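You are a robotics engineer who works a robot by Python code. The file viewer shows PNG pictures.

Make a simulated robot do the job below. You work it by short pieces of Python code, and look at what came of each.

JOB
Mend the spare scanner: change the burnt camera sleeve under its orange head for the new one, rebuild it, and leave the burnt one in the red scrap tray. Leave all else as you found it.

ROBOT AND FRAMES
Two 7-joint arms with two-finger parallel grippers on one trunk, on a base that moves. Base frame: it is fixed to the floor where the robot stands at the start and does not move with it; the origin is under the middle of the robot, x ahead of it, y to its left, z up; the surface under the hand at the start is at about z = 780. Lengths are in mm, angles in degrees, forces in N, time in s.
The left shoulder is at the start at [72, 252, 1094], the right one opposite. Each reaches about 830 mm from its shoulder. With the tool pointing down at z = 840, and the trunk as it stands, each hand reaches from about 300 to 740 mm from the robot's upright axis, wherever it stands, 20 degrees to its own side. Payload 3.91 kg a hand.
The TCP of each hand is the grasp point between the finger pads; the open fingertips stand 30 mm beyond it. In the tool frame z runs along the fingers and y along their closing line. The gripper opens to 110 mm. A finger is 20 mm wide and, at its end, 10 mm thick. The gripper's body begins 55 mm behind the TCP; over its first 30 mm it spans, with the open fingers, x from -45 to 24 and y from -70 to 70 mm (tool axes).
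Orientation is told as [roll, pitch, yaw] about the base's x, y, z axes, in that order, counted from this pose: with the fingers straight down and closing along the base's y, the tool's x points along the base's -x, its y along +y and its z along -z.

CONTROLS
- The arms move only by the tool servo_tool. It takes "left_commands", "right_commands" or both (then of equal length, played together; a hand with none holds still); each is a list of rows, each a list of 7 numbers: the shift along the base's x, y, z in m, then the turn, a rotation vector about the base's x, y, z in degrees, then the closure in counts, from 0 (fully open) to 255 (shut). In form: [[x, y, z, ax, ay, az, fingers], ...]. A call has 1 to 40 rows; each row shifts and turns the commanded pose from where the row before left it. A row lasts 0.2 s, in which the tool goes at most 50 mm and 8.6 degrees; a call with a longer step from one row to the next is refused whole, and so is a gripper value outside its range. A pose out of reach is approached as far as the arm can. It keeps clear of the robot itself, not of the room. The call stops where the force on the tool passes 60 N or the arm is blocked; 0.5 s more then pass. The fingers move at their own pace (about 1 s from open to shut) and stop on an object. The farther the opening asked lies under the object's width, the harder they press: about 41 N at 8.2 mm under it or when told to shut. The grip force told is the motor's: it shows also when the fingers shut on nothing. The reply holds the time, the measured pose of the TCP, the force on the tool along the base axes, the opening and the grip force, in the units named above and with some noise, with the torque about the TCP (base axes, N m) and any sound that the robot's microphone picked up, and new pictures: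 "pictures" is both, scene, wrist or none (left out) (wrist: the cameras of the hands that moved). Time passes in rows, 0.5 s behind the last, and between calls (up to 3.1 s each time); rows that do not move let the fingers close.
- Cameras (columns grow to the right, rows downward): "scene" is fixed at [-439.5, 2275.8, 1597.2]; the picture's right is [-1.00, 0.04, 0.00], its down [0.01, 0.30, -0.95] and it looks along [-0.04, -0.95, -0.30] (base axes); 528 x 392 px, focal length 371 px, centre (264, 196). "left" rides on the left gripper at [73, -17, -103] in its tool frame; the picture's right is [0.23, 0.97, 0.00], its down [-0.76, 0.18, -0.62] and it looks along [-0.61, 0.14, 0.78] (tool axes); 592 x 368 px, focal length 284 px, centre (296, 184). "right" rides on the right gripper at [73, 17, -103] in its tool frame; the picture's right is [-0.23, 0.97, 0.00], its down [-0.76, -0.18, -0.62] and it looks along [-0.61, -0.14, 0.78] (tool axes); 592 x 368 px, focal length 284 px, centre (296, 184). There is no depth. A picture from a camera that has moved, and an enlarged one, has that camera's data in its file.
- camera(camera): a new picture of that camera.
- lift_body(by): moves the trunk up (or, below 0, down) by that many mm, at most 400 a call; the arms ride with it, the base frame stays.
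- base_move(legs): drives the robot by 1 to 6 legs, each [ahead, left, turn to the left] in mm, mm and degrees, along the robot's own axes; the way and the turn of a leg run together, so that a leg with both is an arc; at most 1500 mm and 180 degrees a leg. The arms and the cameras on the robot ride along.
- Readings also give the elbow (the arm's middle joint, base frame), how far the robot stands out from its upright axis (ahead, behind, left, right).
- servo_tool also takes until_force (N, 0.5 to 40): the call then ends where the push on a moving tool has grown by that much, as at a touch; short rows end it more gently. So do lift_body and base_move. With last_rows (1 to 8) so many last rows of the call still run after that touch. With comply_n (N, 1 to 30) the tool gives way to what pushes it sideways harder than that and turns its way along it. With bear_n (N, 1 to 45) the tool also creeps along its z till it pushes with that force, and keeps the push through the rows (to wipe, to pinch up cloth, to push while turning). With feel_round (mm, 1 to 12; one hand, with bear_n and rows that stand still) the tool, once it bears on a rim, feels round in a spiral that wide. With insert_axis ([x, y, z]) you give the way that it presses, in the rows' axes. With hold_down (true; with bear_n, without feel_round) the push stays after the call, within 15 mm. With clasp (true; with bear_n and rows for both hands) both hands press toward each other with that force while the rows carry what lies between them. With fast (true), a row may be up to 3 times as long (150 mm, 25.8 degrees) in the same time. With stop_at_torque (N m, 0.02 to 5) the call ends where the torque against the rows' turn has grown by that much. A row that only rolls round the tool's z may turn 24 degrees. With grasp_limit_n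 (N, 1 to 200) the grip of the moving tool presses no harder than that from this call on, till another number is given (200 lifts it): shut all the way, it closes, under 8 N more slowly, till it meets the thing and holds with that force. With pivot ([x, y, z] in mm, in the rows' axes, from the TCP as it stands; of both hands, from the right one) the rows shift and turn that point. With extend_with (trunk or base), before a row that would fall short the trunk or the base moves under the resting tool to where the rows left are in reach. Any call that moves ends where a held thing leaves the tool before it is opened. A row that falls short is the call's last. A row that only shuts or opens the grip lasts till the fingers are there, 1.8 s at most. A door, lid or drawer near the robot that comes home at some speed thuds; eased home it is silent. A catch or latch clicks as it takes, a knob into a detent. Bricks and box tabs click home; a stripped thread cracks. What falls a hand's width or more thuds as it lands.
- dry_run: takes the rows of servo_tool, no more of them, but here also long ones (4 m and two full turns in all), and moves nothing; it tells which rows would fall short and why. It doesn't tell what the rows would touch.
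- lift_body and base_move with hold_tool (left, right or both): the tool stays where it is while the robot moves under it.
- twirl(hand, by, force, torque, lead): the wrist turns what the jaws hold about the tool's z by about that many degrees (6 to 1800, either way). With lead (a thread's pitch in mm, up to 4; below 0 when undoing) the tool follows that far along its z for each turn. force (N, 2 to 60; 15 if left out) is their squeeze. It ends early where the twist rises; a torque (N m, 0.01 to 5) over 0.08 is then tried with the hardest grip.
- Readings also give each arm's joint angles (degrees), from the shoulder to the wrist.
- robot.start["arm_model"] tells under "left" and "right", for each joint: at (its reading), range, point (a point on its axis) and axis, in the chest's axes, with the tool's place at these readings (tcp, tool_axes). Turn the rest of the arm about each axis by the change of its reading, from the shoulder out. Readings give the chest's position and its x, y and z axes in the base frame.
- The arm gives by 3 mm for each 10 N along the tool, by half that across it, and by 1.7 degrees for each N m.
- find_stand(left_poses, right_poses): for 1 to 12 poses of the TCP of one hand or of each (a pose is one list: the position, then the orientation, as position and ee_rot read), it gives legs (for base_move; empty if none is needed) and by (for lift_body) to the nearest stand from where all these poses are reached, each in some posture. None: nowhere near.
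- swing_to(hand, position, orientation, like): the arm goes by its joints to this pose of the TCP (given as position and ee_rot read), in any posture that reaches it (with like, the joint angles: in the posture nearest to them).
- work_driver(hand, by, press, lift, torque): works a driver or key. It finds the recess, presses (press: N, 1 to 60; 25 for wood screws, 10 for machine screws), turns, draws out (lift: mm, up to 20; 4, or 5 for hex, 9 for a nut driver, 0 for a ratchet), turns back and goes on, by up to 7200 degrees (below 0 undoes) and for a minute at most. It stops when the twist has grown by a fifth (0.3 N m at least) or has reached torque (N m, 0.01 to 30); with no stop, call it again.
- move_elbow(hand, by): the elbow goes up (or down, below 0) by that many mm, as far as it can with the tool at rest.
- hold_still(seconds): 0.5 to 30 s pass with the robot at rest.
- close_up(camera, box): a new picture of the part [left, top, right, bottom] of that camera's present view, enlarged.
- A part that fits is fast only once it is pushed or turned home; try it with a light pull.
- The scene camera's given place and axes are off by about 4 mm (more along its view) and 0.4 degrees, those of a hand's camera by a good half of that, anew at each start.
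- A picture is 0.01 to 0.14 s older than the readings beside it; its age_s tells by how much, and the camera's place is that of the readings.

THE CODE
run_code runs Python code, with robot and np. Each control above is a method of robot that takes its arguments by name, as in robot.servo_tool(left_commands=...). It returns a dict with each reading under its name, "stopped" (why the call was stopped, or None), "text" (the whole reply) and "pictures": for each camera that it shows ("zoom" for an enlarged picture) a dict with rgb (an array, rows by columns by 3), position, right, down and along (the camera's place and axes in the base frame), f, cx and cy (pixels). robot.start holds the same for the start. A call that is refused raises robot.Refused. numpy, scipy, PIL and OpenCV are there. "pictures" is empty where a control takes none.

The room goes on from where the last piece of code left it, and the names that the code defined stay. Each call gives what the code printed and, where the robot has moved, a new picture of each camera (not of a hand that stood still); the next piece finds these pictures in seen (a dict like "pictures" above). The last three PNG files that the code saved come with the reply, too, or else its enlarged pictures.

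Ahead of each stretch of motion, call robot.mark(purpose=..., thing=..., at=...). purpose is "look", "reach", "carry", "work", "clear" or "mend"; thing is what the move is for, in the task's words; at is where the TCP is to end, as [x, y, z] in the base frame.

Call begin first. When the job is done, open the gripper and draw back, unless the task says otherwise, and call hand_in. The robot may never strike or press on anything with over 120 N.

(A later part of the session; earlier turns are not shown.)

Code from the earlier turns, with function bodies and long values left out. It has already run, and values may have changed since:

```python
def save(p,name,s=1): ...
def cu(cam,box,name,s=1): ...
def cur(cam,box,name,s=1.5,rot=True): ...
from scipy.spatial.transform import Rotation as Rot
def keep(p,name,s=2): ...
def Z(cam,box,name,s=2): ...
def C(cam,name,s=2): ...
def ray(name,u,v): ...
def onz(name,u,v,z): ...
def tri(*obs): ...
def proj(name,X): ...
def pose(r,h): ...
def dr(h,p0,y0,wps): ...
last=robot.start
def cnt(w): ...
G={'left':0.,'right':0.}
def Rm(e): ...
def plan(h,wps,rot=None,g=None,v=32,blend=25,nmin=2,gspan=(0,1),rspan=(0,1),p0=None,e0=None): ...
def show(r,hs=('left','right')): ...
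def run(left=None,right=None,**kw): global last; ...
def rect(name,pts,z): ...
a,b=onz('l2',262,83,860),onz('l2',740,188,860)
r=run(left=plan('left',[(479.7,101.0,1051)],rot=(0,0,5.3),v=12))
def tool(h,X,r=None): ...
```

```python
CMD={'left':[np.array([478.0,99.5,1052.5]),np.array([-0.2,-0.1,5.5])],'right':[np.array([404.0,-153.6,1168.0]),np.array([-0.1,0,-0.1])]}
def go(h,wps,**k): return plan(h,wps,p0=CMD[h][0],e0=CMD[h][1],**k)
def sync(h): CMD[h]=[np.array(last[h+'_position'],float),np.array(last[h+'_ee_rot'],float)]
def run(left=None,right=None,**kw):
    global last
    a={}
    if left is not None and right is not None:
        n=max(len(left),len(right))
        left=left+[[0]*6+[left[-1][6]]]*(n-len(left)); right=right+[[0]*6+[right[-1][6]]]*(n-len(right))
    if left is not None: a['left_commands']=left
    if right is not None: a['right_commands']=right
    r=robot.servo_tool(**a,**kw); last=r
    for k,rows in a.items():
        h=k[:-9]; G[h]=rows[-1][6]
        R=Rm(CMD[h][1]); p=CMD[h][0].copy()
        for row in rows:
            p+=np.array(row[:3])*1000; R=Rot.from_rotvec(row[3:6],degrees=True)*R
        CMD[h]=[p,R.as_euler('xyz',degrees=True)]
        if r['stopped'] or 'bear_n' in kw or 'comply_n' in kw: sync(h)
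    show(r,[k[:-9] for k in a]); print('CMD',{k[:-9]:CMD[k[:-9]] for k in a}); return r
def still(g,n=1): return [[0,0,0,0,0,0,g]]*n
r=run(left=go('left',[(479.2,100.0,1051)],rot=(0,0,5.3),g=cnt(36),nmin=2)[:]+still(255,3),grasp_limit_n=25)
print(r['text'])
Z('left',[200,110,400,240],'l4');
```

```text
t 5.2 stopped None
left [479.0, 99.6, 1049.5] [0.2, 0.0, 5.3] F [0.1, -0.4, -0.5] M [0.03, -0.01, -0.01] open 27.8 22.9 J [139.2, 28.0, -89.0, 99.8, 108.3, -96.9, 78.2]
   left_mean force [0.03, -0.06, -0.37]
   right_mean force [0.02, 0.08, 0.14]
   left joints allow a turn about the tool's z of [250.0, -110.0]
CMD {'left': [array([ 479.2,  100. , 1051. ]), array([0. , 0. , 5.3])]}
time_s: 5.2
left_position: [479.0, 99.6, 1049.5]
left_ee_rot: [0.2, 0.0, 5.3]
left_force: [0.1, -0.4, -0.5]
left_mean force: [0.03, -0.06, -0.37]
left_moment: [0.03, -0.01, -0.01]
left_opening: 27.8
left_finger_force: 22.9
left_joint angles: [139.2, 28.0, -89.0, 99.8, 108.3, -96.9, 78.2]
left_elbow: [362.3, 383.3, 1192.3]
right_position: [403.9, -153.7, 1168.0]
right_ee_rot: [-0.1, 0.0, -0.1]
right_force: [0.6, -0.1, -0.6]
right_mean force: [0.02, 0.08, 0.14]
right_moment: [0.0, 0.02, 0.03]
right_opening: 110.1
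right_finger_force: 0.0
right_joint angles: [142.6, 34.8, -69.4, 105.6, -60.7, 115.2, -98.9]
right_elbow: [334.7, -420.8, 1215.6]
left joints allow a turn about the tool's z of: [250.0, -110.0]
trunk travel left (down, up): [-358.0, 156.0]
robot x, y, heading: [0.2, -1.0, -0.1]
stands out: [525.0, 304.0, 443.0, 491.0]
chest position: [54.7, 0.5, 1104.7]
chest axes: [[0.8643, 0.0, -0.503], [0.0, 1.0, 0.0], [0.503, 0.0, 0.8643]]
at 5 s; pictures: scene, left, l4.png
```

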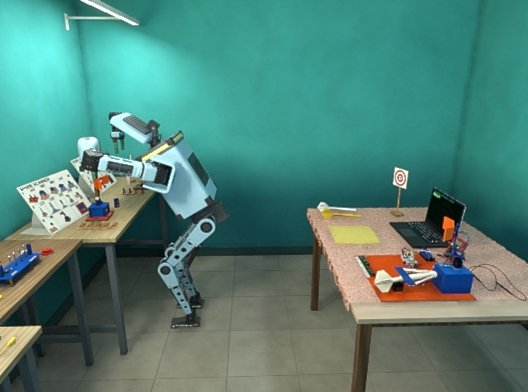

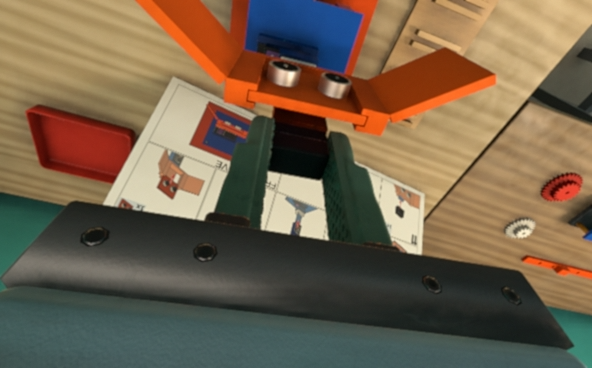

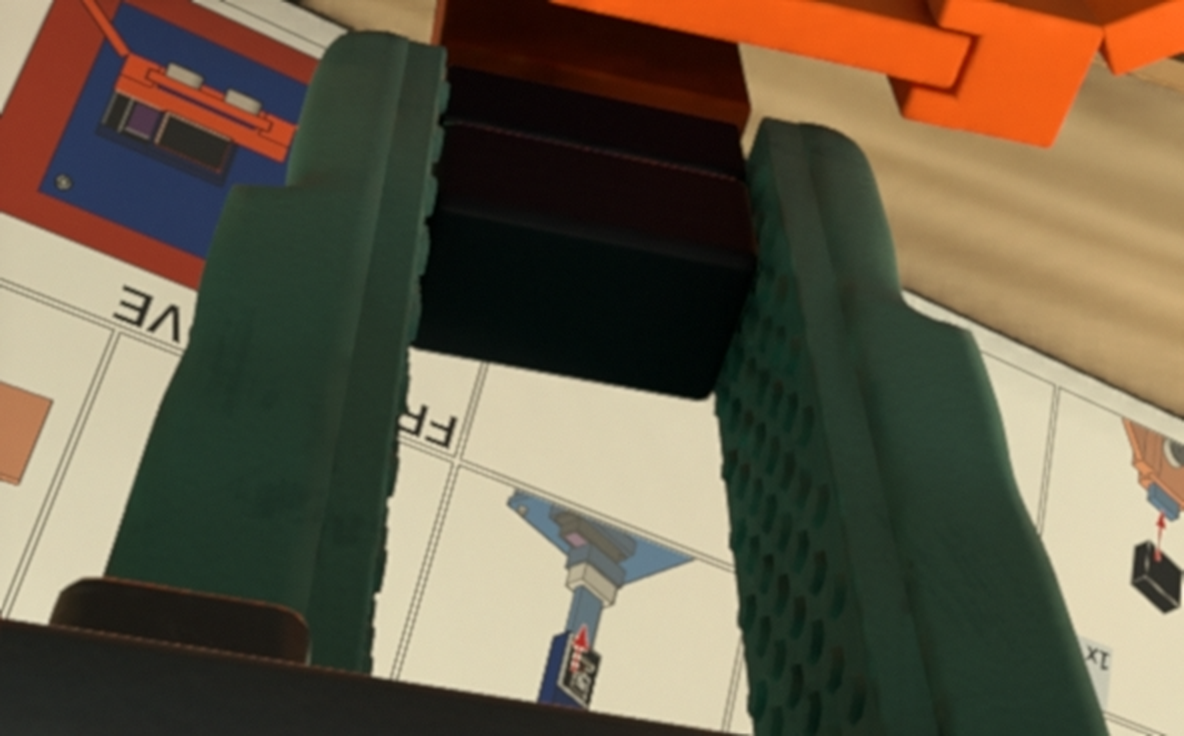

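```python
cap_home=dict(p=np.array(last['left_position']),e=np.array(last['left_ee_rot']))
robot.mark(purpose='work',thing='black cap, pulled off the mast',at=[479.2,100,1081])
r=run(left=go('left',[(479.2,100.0,1081)],v=6),until_force=14)
Z('left',[200,110,400,240],'l5');Z('scene',[80,160,125,205],'s5');Z('right',[492,40,592,110],'r5')
```

```text
t 7.1 stopped None
left [479.9, 100.6, 1079.1] [0.1, 0.0, 5.3] F [0.3, 0.8, -0.4] M [-0.02, -0.03, 0.0] open 27.8 23.2 J [141.3, 27.1, -87.1, 96.9, 110.4, -100.0, 77.3]
   left joints allow a turn about the tool's z of [250.0, -110.0]
   heard pop
CMD {'left': [array([ 479.2,  100. , 1081. ]), array([0. , 0. , 5.3])]}
at 7 s; pictures: scene, left, l5.png, s5.png, r5.png
```

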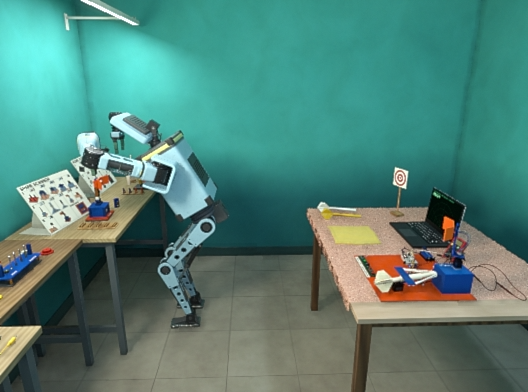

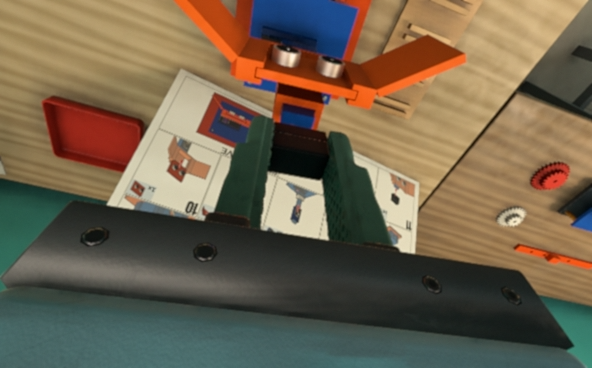

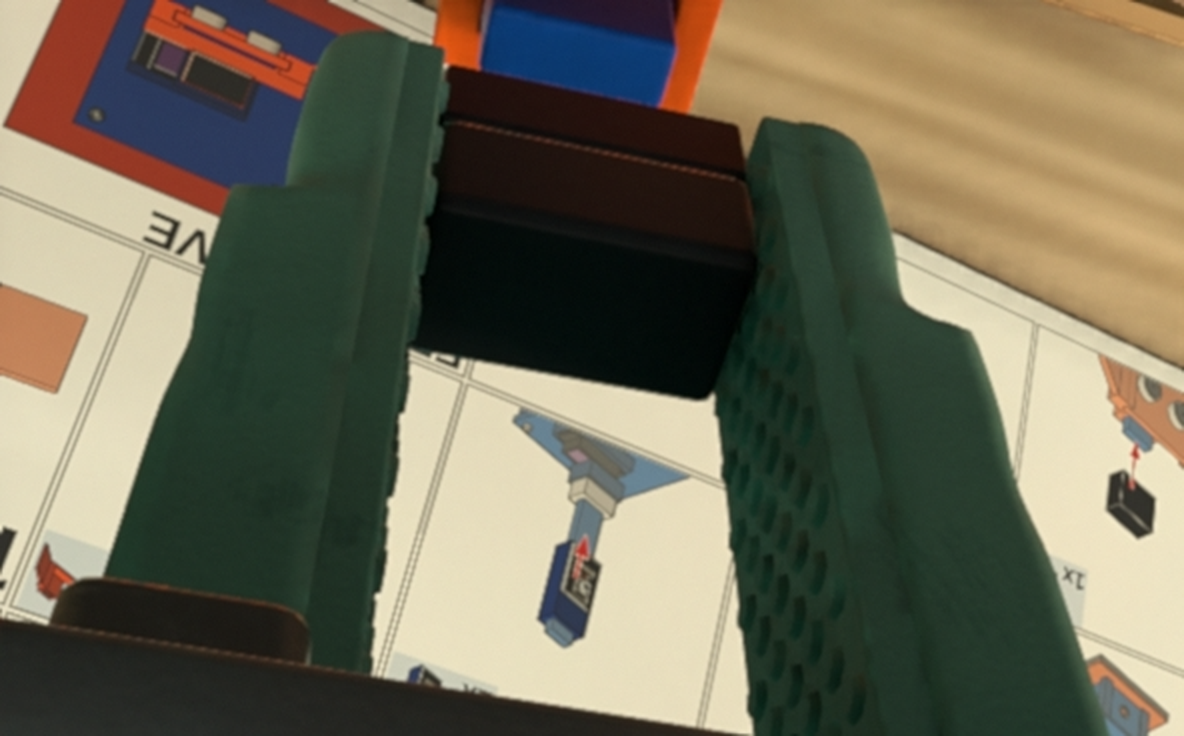

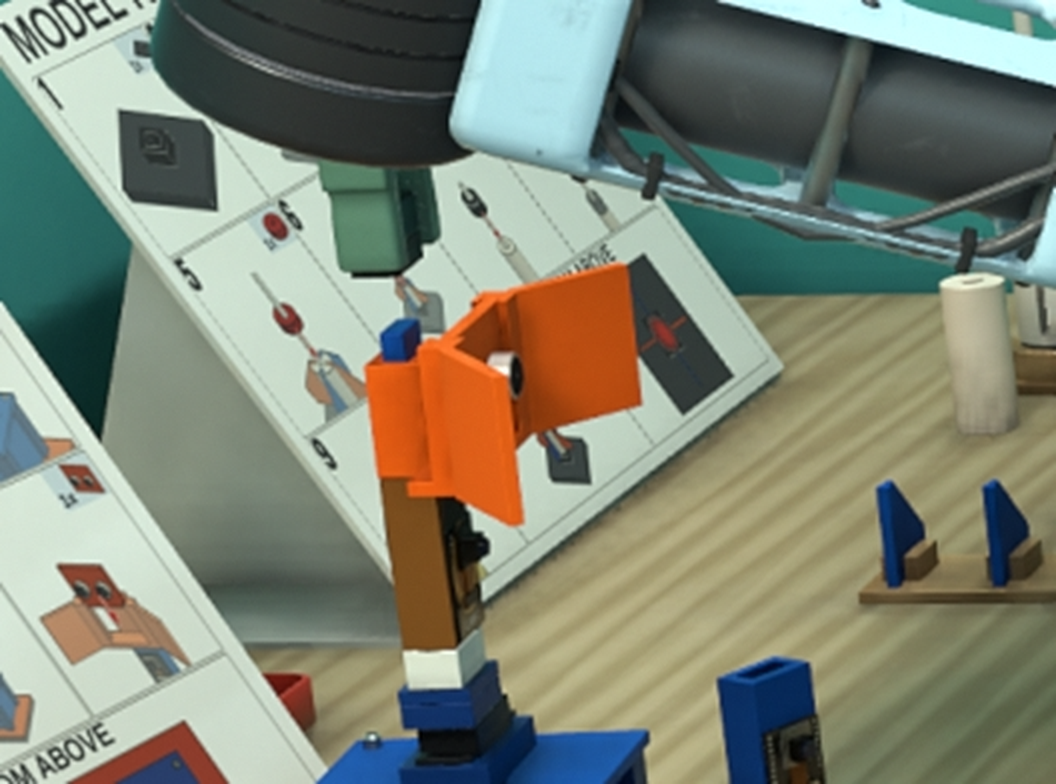

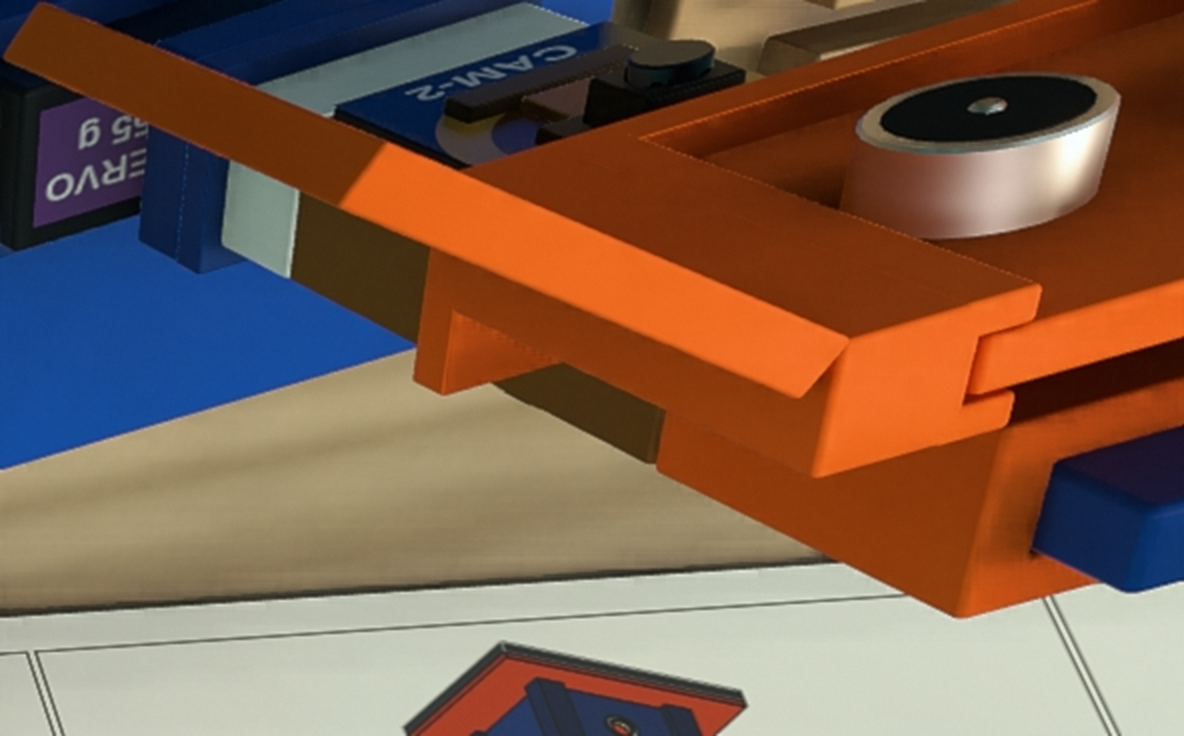

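```python
Z('left',[255,85,345,141],'l6')
for z in (1024,1025,1026): print(z,onz('r5',1128,594,z),onz('r5',1152,505,z))
robot.mark(purpose='carry',thing='black cap, to a free spot on the table',at=[450,358,813])
r=run(left=go('left',[(470,200,1095),(450,358,1040),(450,358,824)],v=42,blend=[50,90]))
r=run(left=go('left',[(450,358,808)],v=2.5),until_force=2)
Z('left',[200,110,400,240],'l7');Z('scene',[70,200,120,240],'s7')
```

```text
1024 [ 483.5    93.24 1024.  ] [ 475.49   92.21 1024.  ]
1025 [ 482.88   92.31 1025.  ] [ 474.9    91.28 1025.  ]
1026 [ 482.26   91.38 1026.  ] [ 474.31   90.36 1026.  ]
t 10.2 stopped None
left [450.5, 357.6, 822.0] [0.2, 0.0, 5.3] F [0.3, 0.2, -0.7] M [-0.02, -0.02, 0.02] open 27.8 23.1 J [117.1, 68.6, -100.9, 113.6, 83.2, -77.9, 51.1]
   left joints allow a turn about the tool's z of [220.0, -120.0]
CMD {'left': [array([450., 358., 824.]), array([0. , 0. , 5.3])]}
t 12.0 stopped stopped in row 7 (left hand): the force on the tool changed by as much as was asked; the commanded pose now lies on the row's line, as far along as the tool got
left [450.7, 357.3, 813.2] [0.1, 0.0, 5.3] F [0.9, -0.1, 0.4] M [-0.01, 0.0, -0.03] open 27.8 23.7 J [116.0, 68.4, -101.1, 113.3, 82.4, -77.0, 51.1]
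   left joints allow a turn about the tool's z of [220.0, -120.0]
   stopped in row 7 (left hand) the force on the tool changed by as much as was asked; the commanded pose now lies on the row's line, as far along as the tool got
CMD {'left': [array([450.7, 357.3, 813.2]), array([0.1, 0. , 5.3])]}
at 12 s; pictures: scene, left, l6.png, l7.png, s7.png
```

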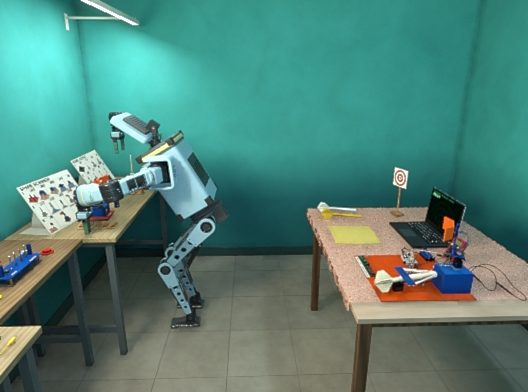

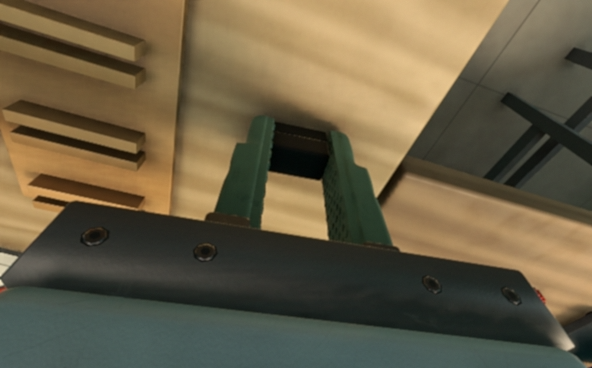

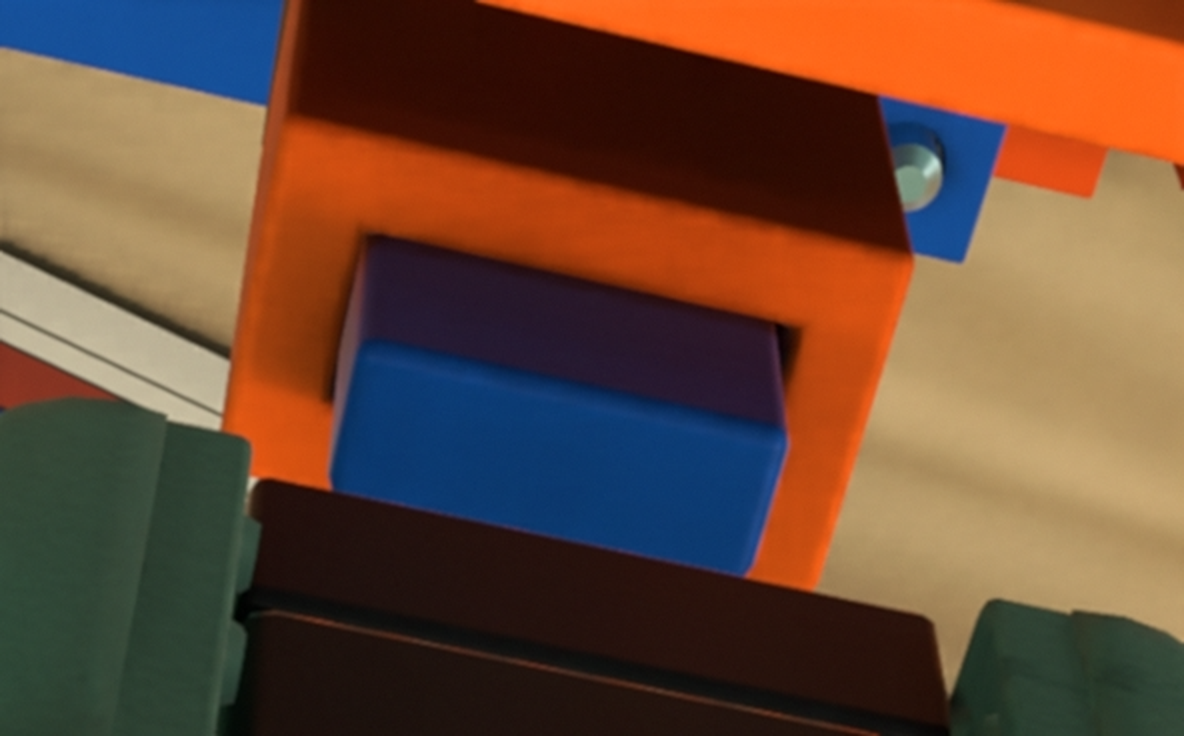

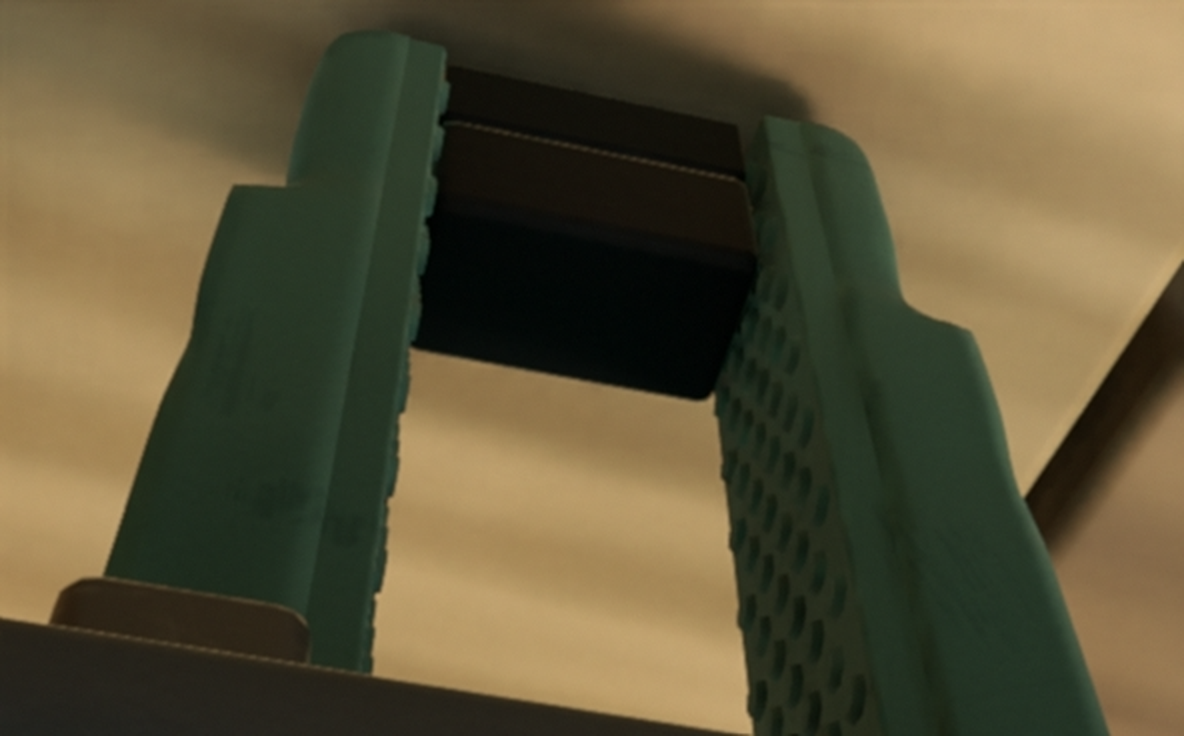

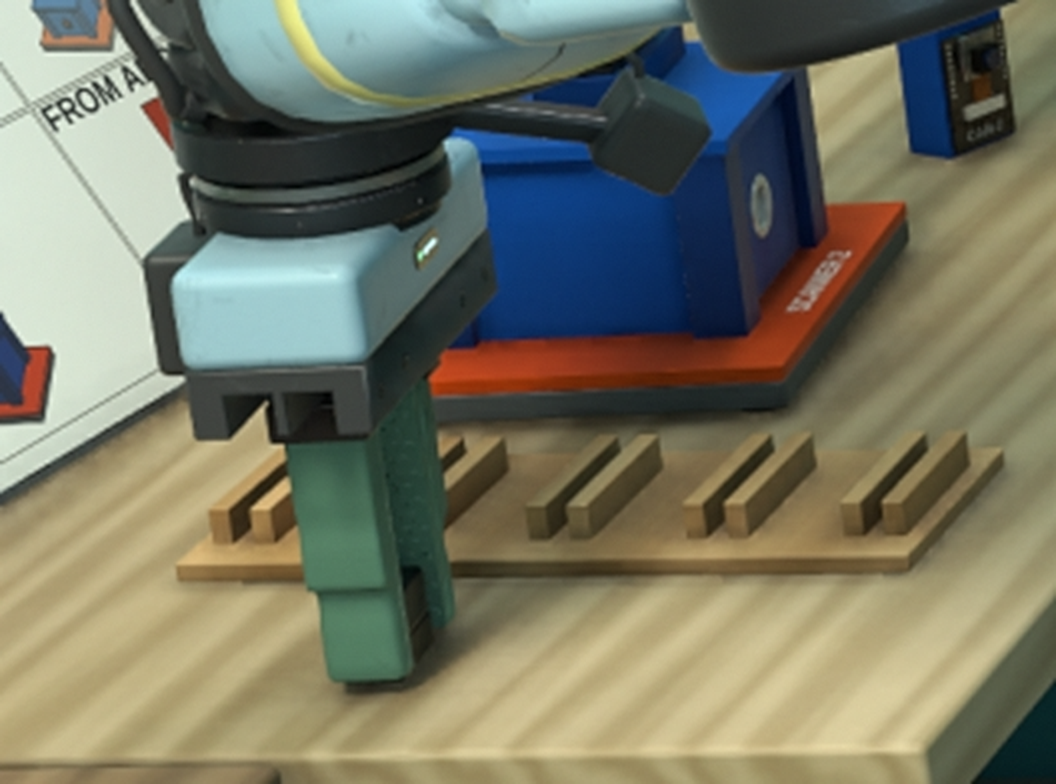

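```python
cap_park=dict(p=np.array(last['left_position']),e=np.array(last['left_ee_rot']))
for z in (1025,1026,1027): rect('l6',[(362,340),(790,430),(748,580),(328,487)],z)
CMD['left']=[np.array([450,358,814.]),np.array([0,0,5.3])]
robot.mark(purpose='clear',thing='black cap',at=[450,358,850])
r=run(left=still(cnt(48),1))
Z('left',[200,110,400,240],'l8')
robot.mark(purpose='reach',thing='orange head',at=[479.7,100,1017])
r=run(left=go('left',[(450,358,1040),(474,200,1100),(479.7,100,1092),(479.7,100,1066)],v=42,blend=[90,50,15]))
Z('left',[200,70,400,200],'l9');Z('scene',[80,160,125,205],'s9')
```

```text
z 1025 c [ 481.19  102.26 1025.  ] sides [19.84, 7.75, 20.05, 7.39] yaw 5.06
z 1026 c [ 480.73  102.1  1026.  ] sides [19.71, 7.7, 19.92, 7.34] yaw 5.06
z 1027 c [ 480.27  101.94 1027.  ] sides [19.59, 7.65, 19.8, 7.3] yaw 5.06
t 12.6 stopped None
left [450.5, 357.4, 815.0] [0.1, 0.0, 5.3] F [-0.4, 0.7, -0.9] M [-0.02, -0.01, 0.0] open 48.5 0.0 J [116.0, 68.4, -101.0, 113.1, 82.5, -77.0, 51.0]
   left_mean force [-0.2, 0.25, 0.02]
   right_mean force [-0.03, -0.16, -0.19]
   left joints allow a turn about the tool's z of [220.0, -120.0]
CMD {'left': [array([450., 358., 814.]), array([0. , 0. , 5.3])]}
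t 15.9 stopped None
left [479.1, 98.0, 1068.0] [0.2, 0.0, 5.3] F [0.3, -0.4, -0.5] M [0.0, 0.02, 0.01] open 48.5 0.0 J [140.1, 27.1, -87.6, 97.9, 109.3, -98.9, 77.9]
   left joints allow a turn about the tool's z of [250.0, -110.0]
CMD {'left': [array([ 479.7,  100. , 1066. ]), array([0. , 0. , 5.3])]}
at 16 s; pictures: scene, left, l8.png, l9.png, s9.png
```

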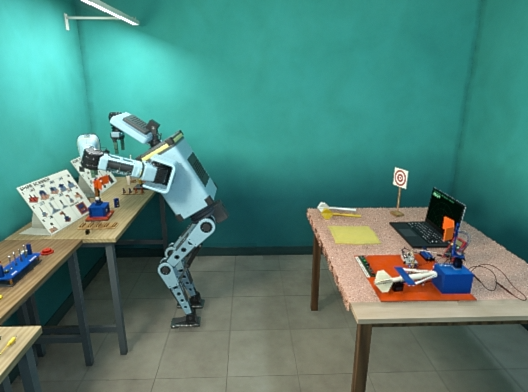

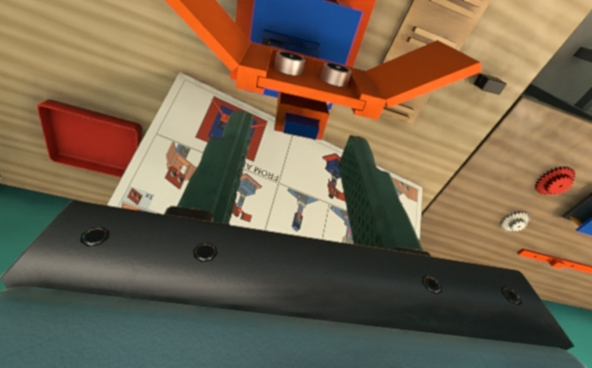

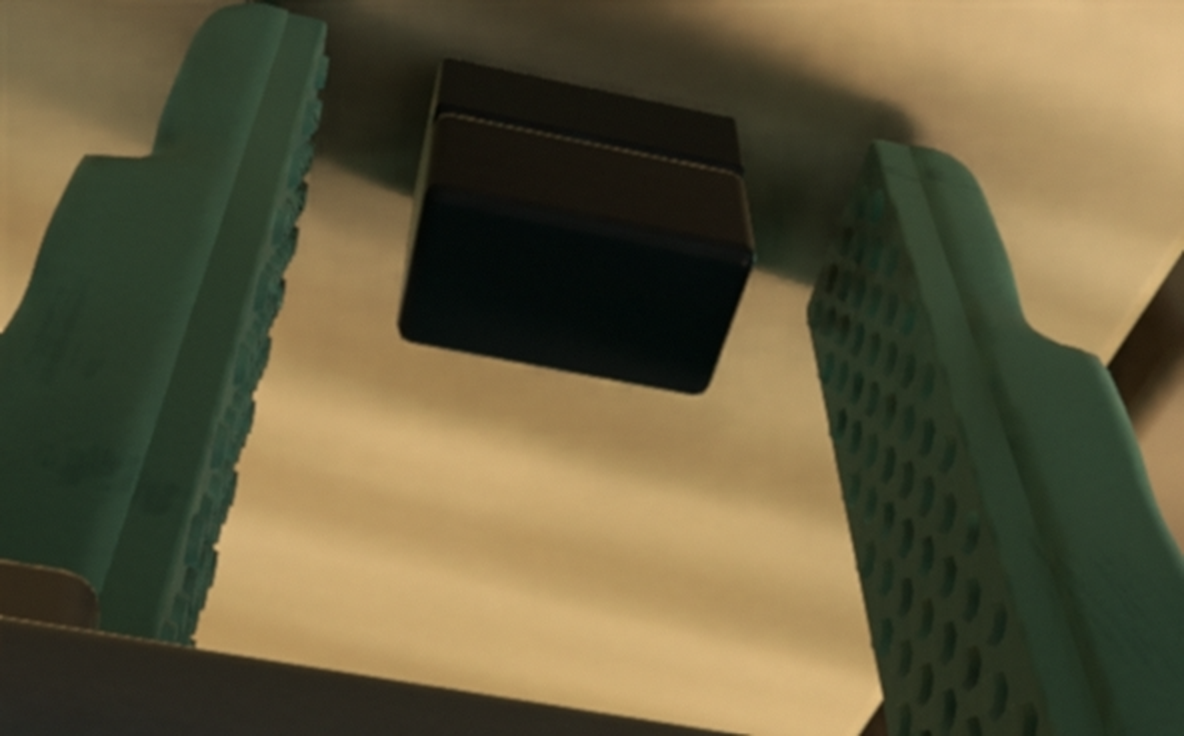

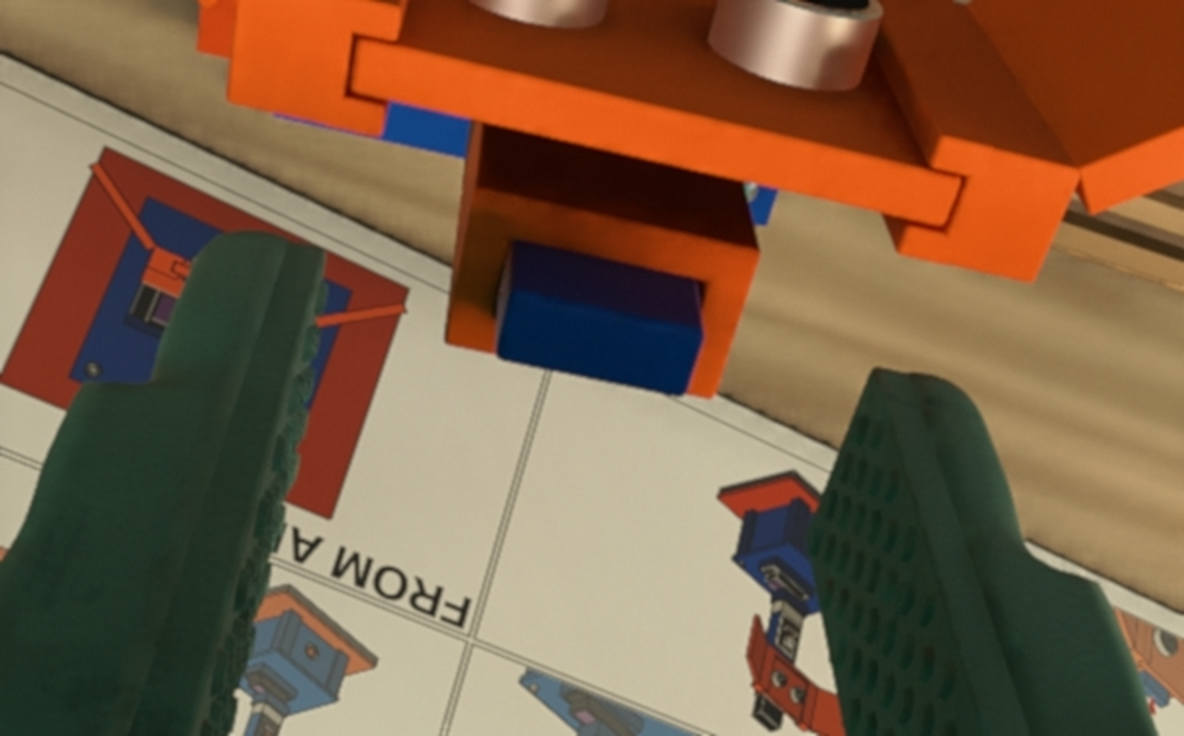

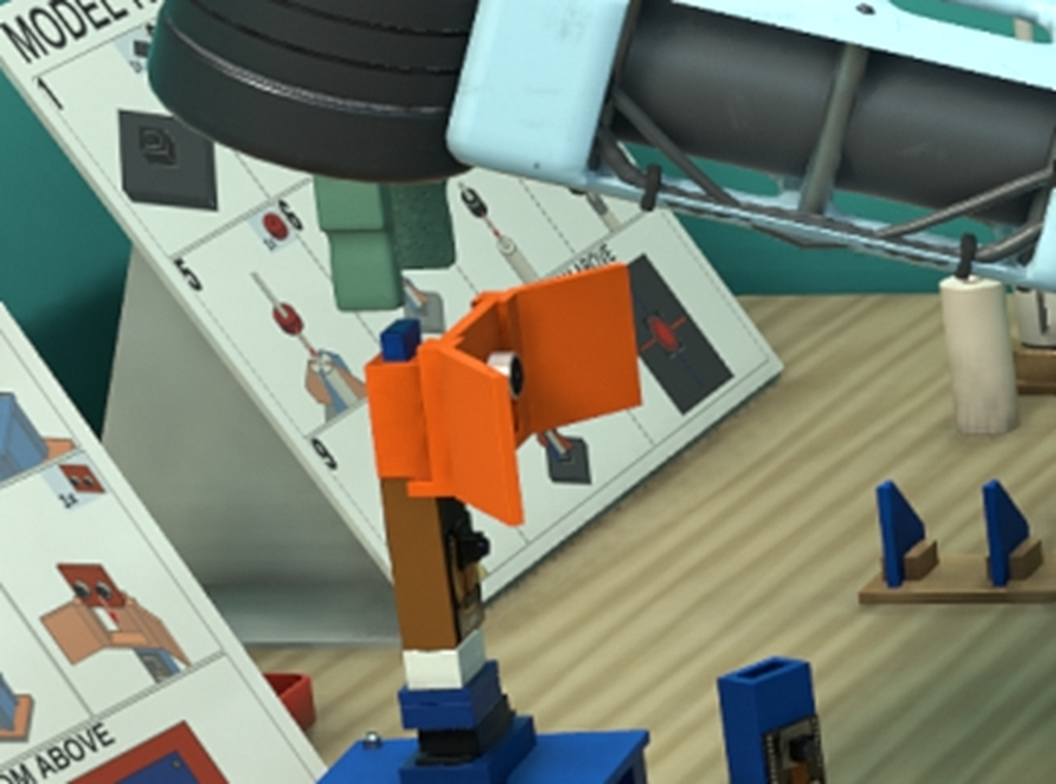

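```python
rect('l9',[(472,191),(760,250),(716,398),(446,343)],1016)
rect('l9',[(510,286),(703,328),(685,396),(495,357)],1026)
r=run(left=go('left',[(479.7,100.3,1017)],v=12,g=cnt(42)),until_force=5)
Z('left',[200,110,400,240],'l10');Z('scene',[80,160,125,205],'s10');Z('right',[492,40,592,110],'r10')
```

```text
z 1016 c [ 479.9   102.47 1016.  ] sides [29.9, 17.59, 29.86, 17.2] yaw 5.76
z 1026 c [ 479.83  102.19 1026.  ] sides [19.5, 7.78, 19.72, 7.89] yaw 5.09
t 18.3 stopped None
left [479.2, 100.1, 1017.8] [0.1, 0.0, 5.3] F [-1.2, 0.5, -0.1] M [-0.03, 0.0, 0.03] open 42.4 0.1 J [135.3, 28.6, -89.6, 101.9, 104.6, -94.8, 79.1]
   left joints allow a turn about the tool's z of [250.0, -110.0]
CMD {'left': [array([ 479.7,  100.3, 1017. ]), array([0. , 0. , 5.3])]}
at 18 s; pictures: scene, left, l10.png, s10.png, r10.png
```

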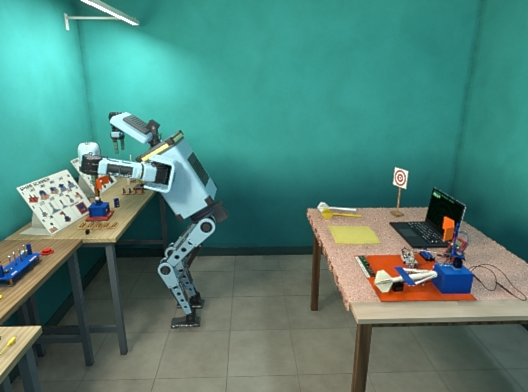

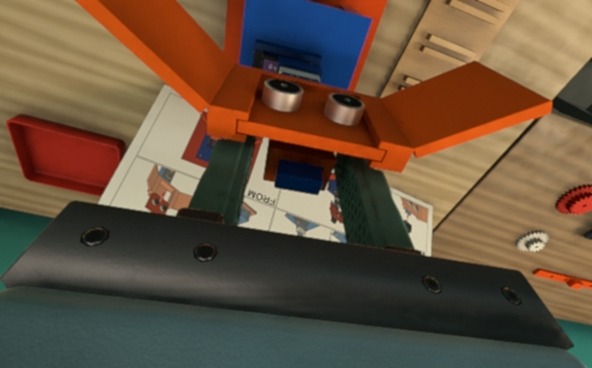

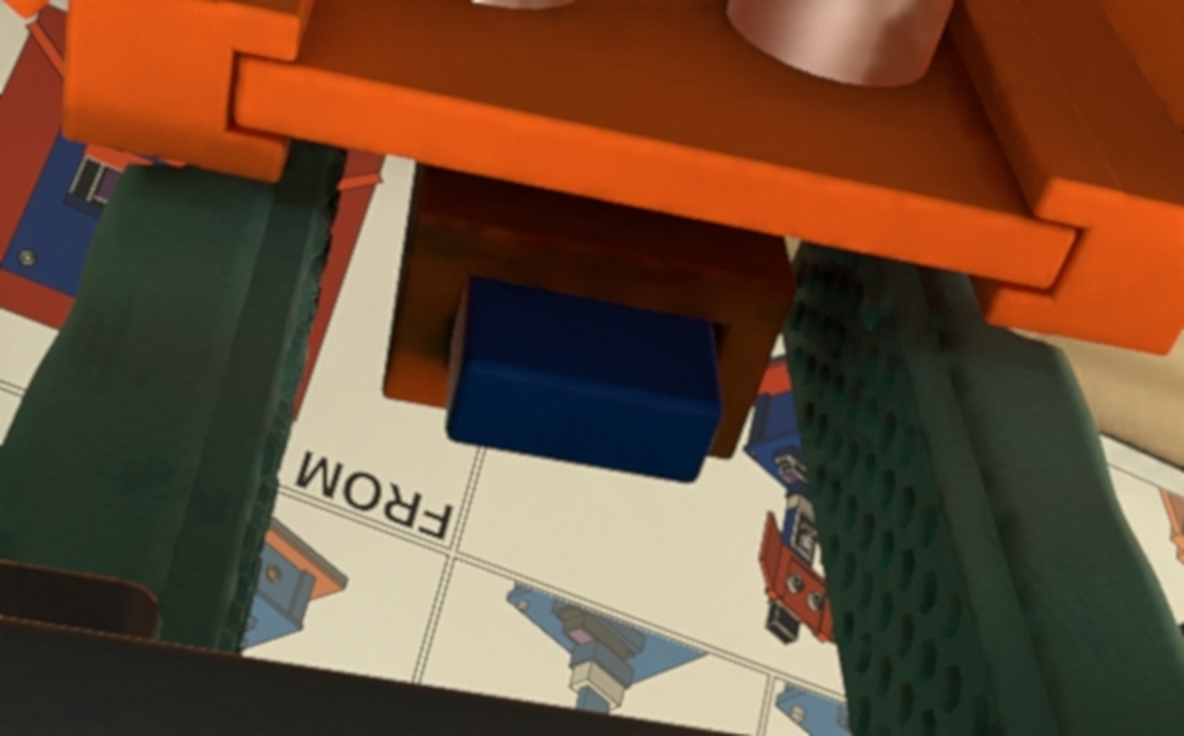

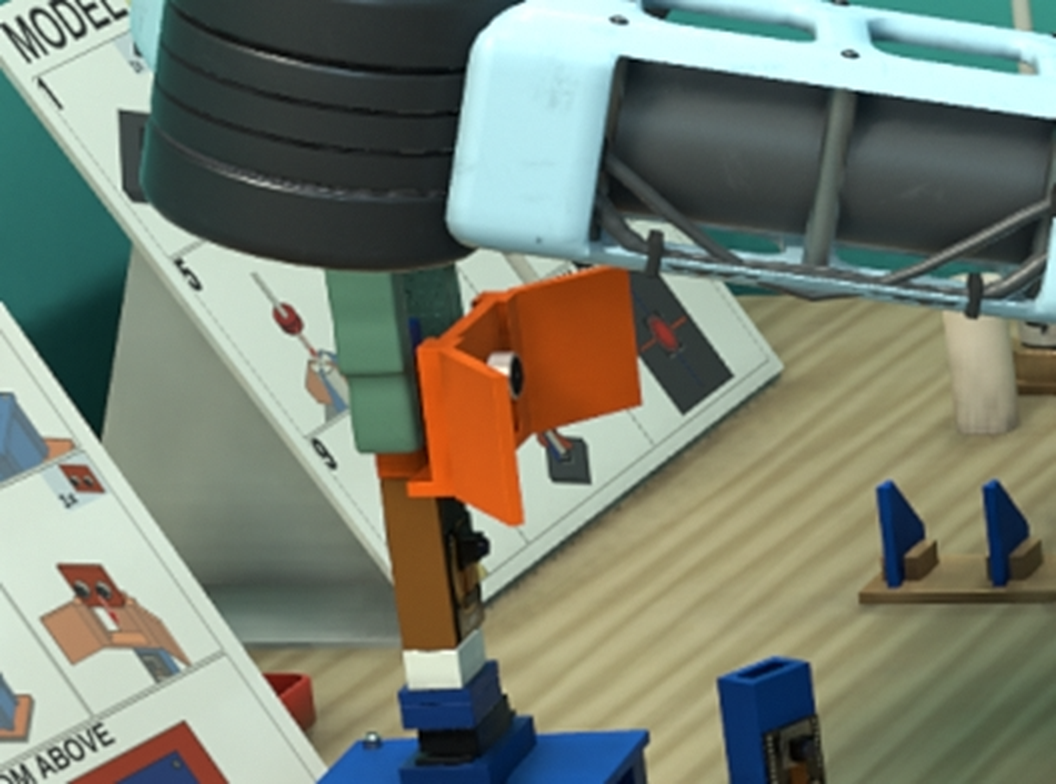

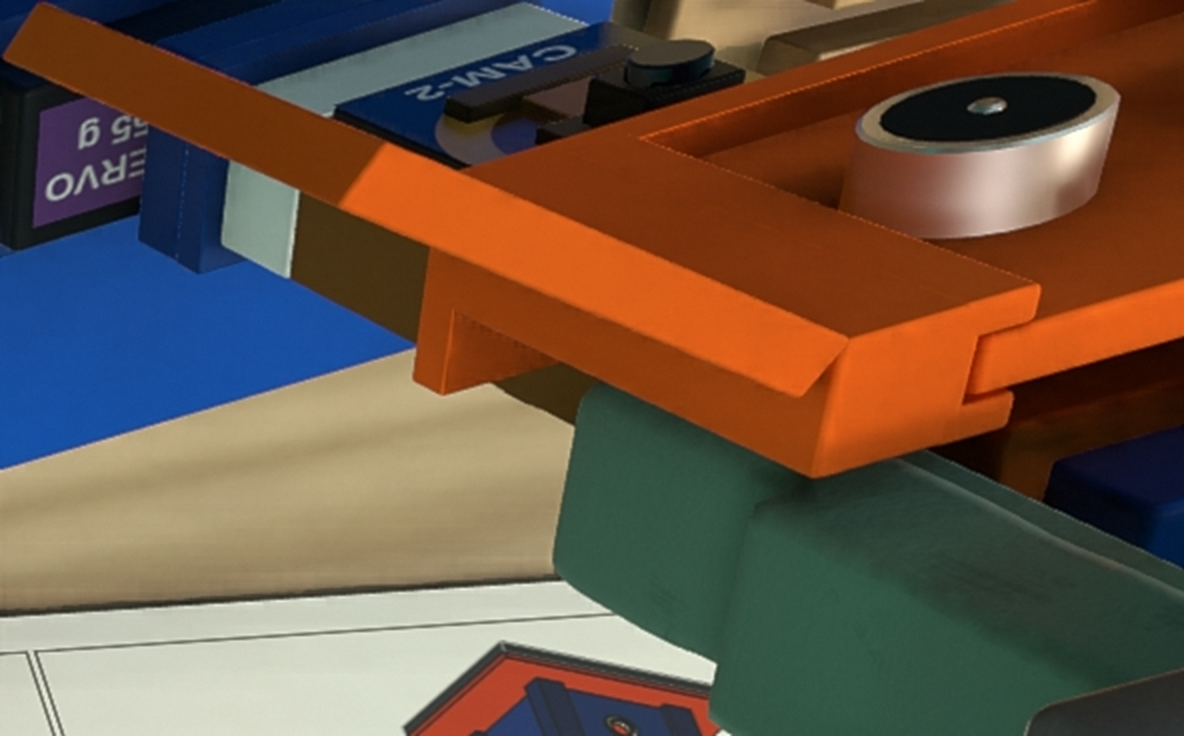

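```python
r=run(left=still(255,3),grasp_limit_n=30)
head_home=dict(p=np.array(last['left_position']),e=np.array(last['left_ee_rot']),cmd=CMD['left'][0].copy())
Z('left',[200,110,400,240],'l11');Z('left',[200,0,400,124],'l11b');Z('right',[492,40,592,110],'r11')
```

```text
t 19.6 stopped None
left [479.2, 100.1, 1017.9] [0.1, -0.1, 5.3] F [-0.6, 0.8, 0.6] M [0.0, -0.02, -0.01] open 29.4 27.1 J [135.3, 28.6, -89.5, 101.9, 104.6, -94.8, 79.1]
   left_mean force [0.23, 0.01, 0.11]
   right_mean force [-0.1, 0.06, -0.12]
   left joints allow a turn about the tool's z of [250.0, -110.0]
CMD {'left': [array([ 479.7,  100.3, 1017. ]), array([0. , 0. , 5.3])]}
at 20 s; pictures: scene, left, l11.png, l11b.png, r11.png
```

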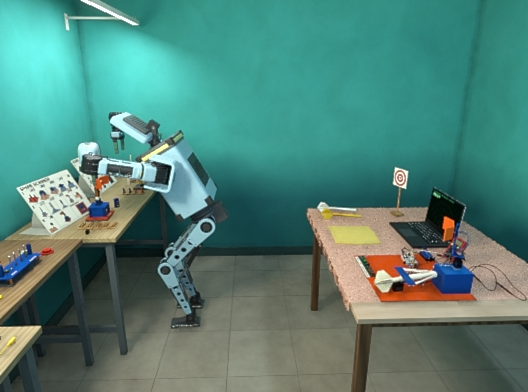

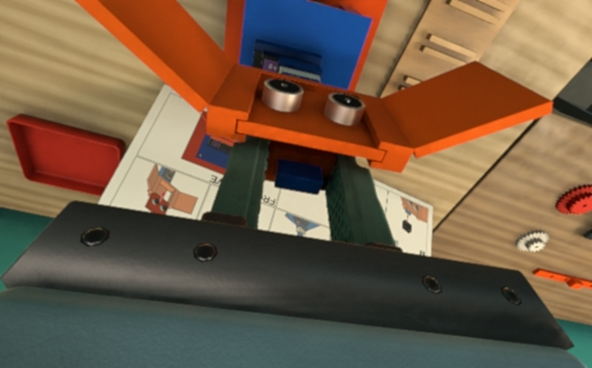

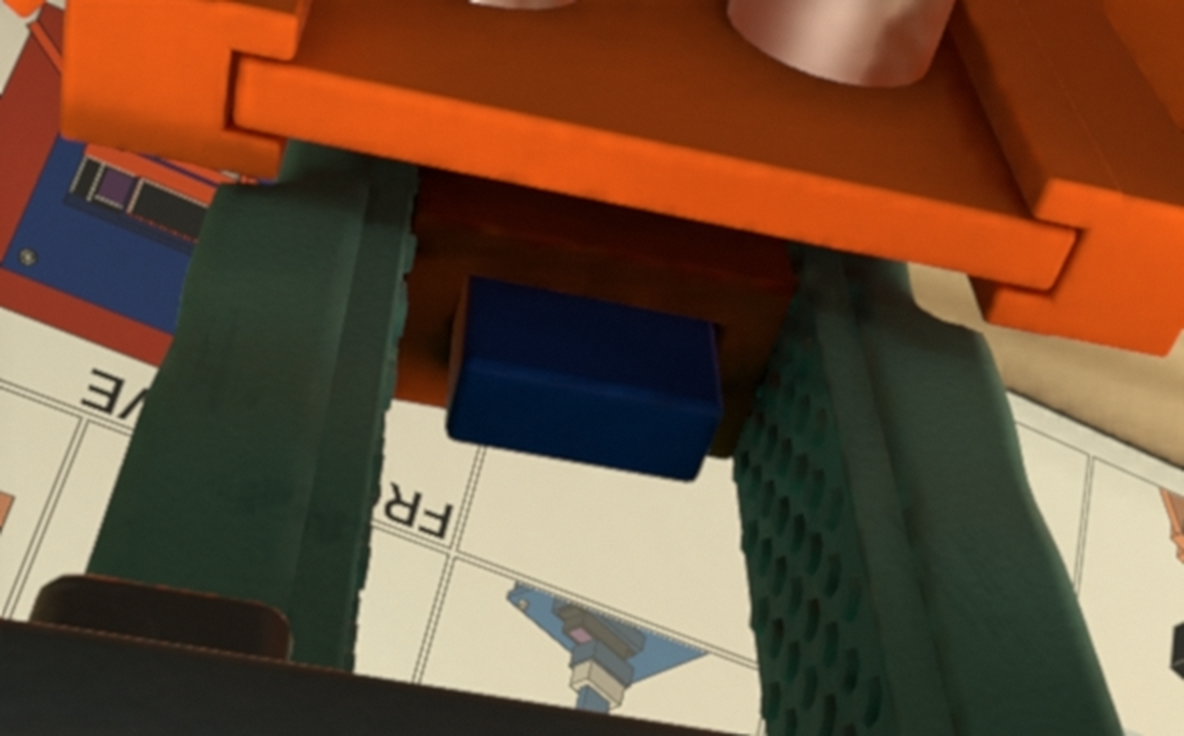

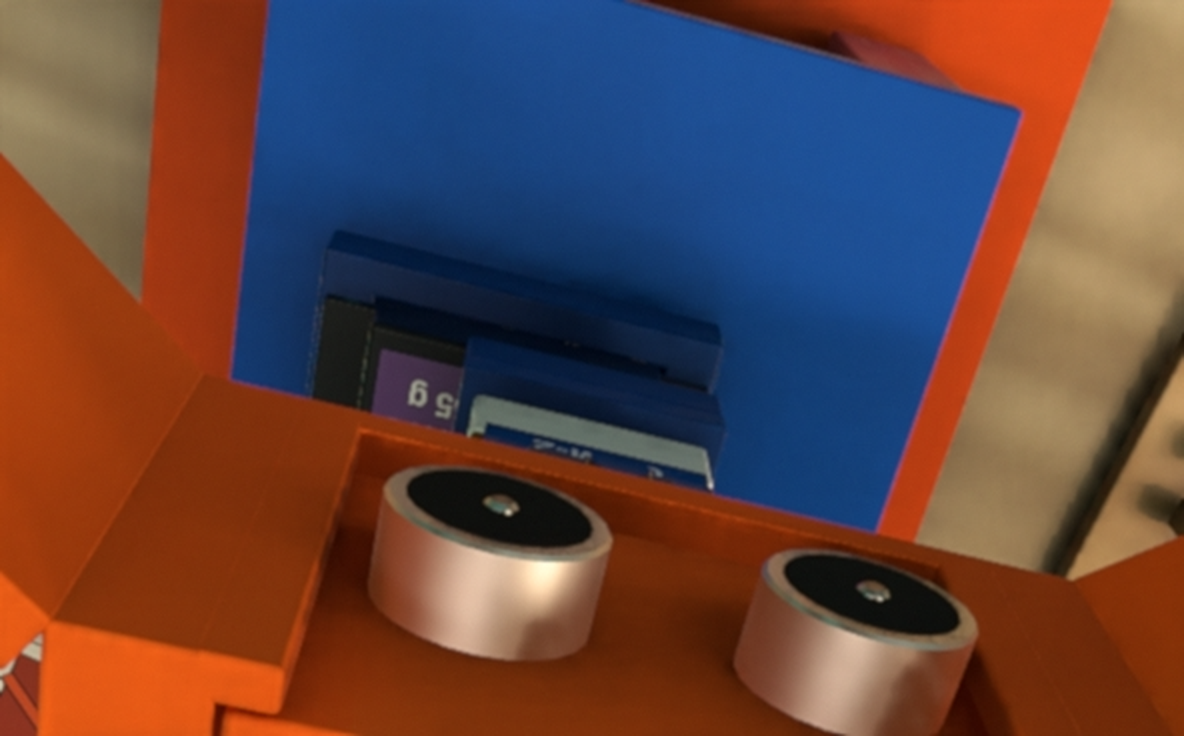

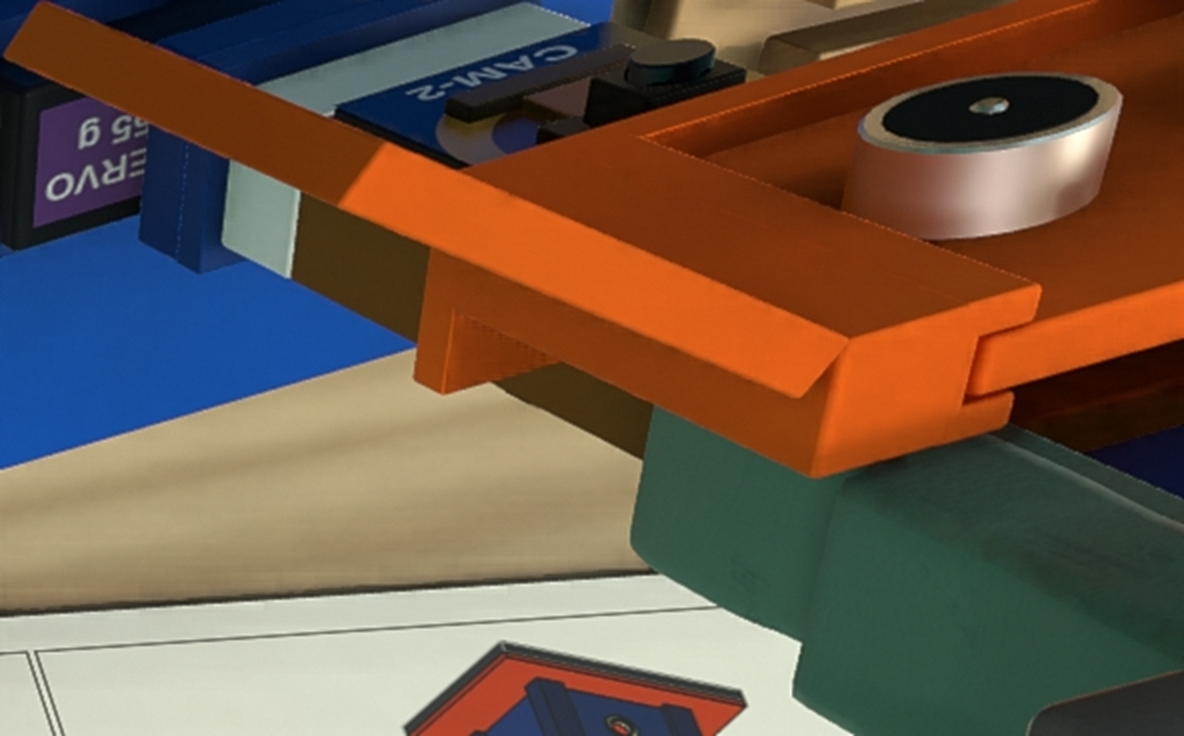

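```python
robot.mark(purpose='work',thing='orange head, slid off the mast',at=[479.2,100,1087])
r=run(left=go('left',[(479.1,99.8,1087)],v=5),until_force=12)
Z('left',[200,110,400,240],'l12');Z('scene',[80,160,125,205],'s12');Z('right',[492,40,592,110],'r12')
```

```text
t 23.7 stopped None
left [479.9, 100.5, 1088.6] [0.1, -0.1, 5.3] F [0.6, 0.8, -0.2] M [0.01, 0.02, 0.02] open 29.4 27.7 J [141.6, 26.9, -86.2, 96.1, 110.7, -101.1, 77.0]
   left joints allow a turn about the tool's z of [250.0, -100.0]
CMD {'left': [array([ 479.1,   99.8, 1087. ]), array([0. , 0. , 5.3])]}
at 24 s; pictures: scene, left, l12.png, s12.png, r12.png
```

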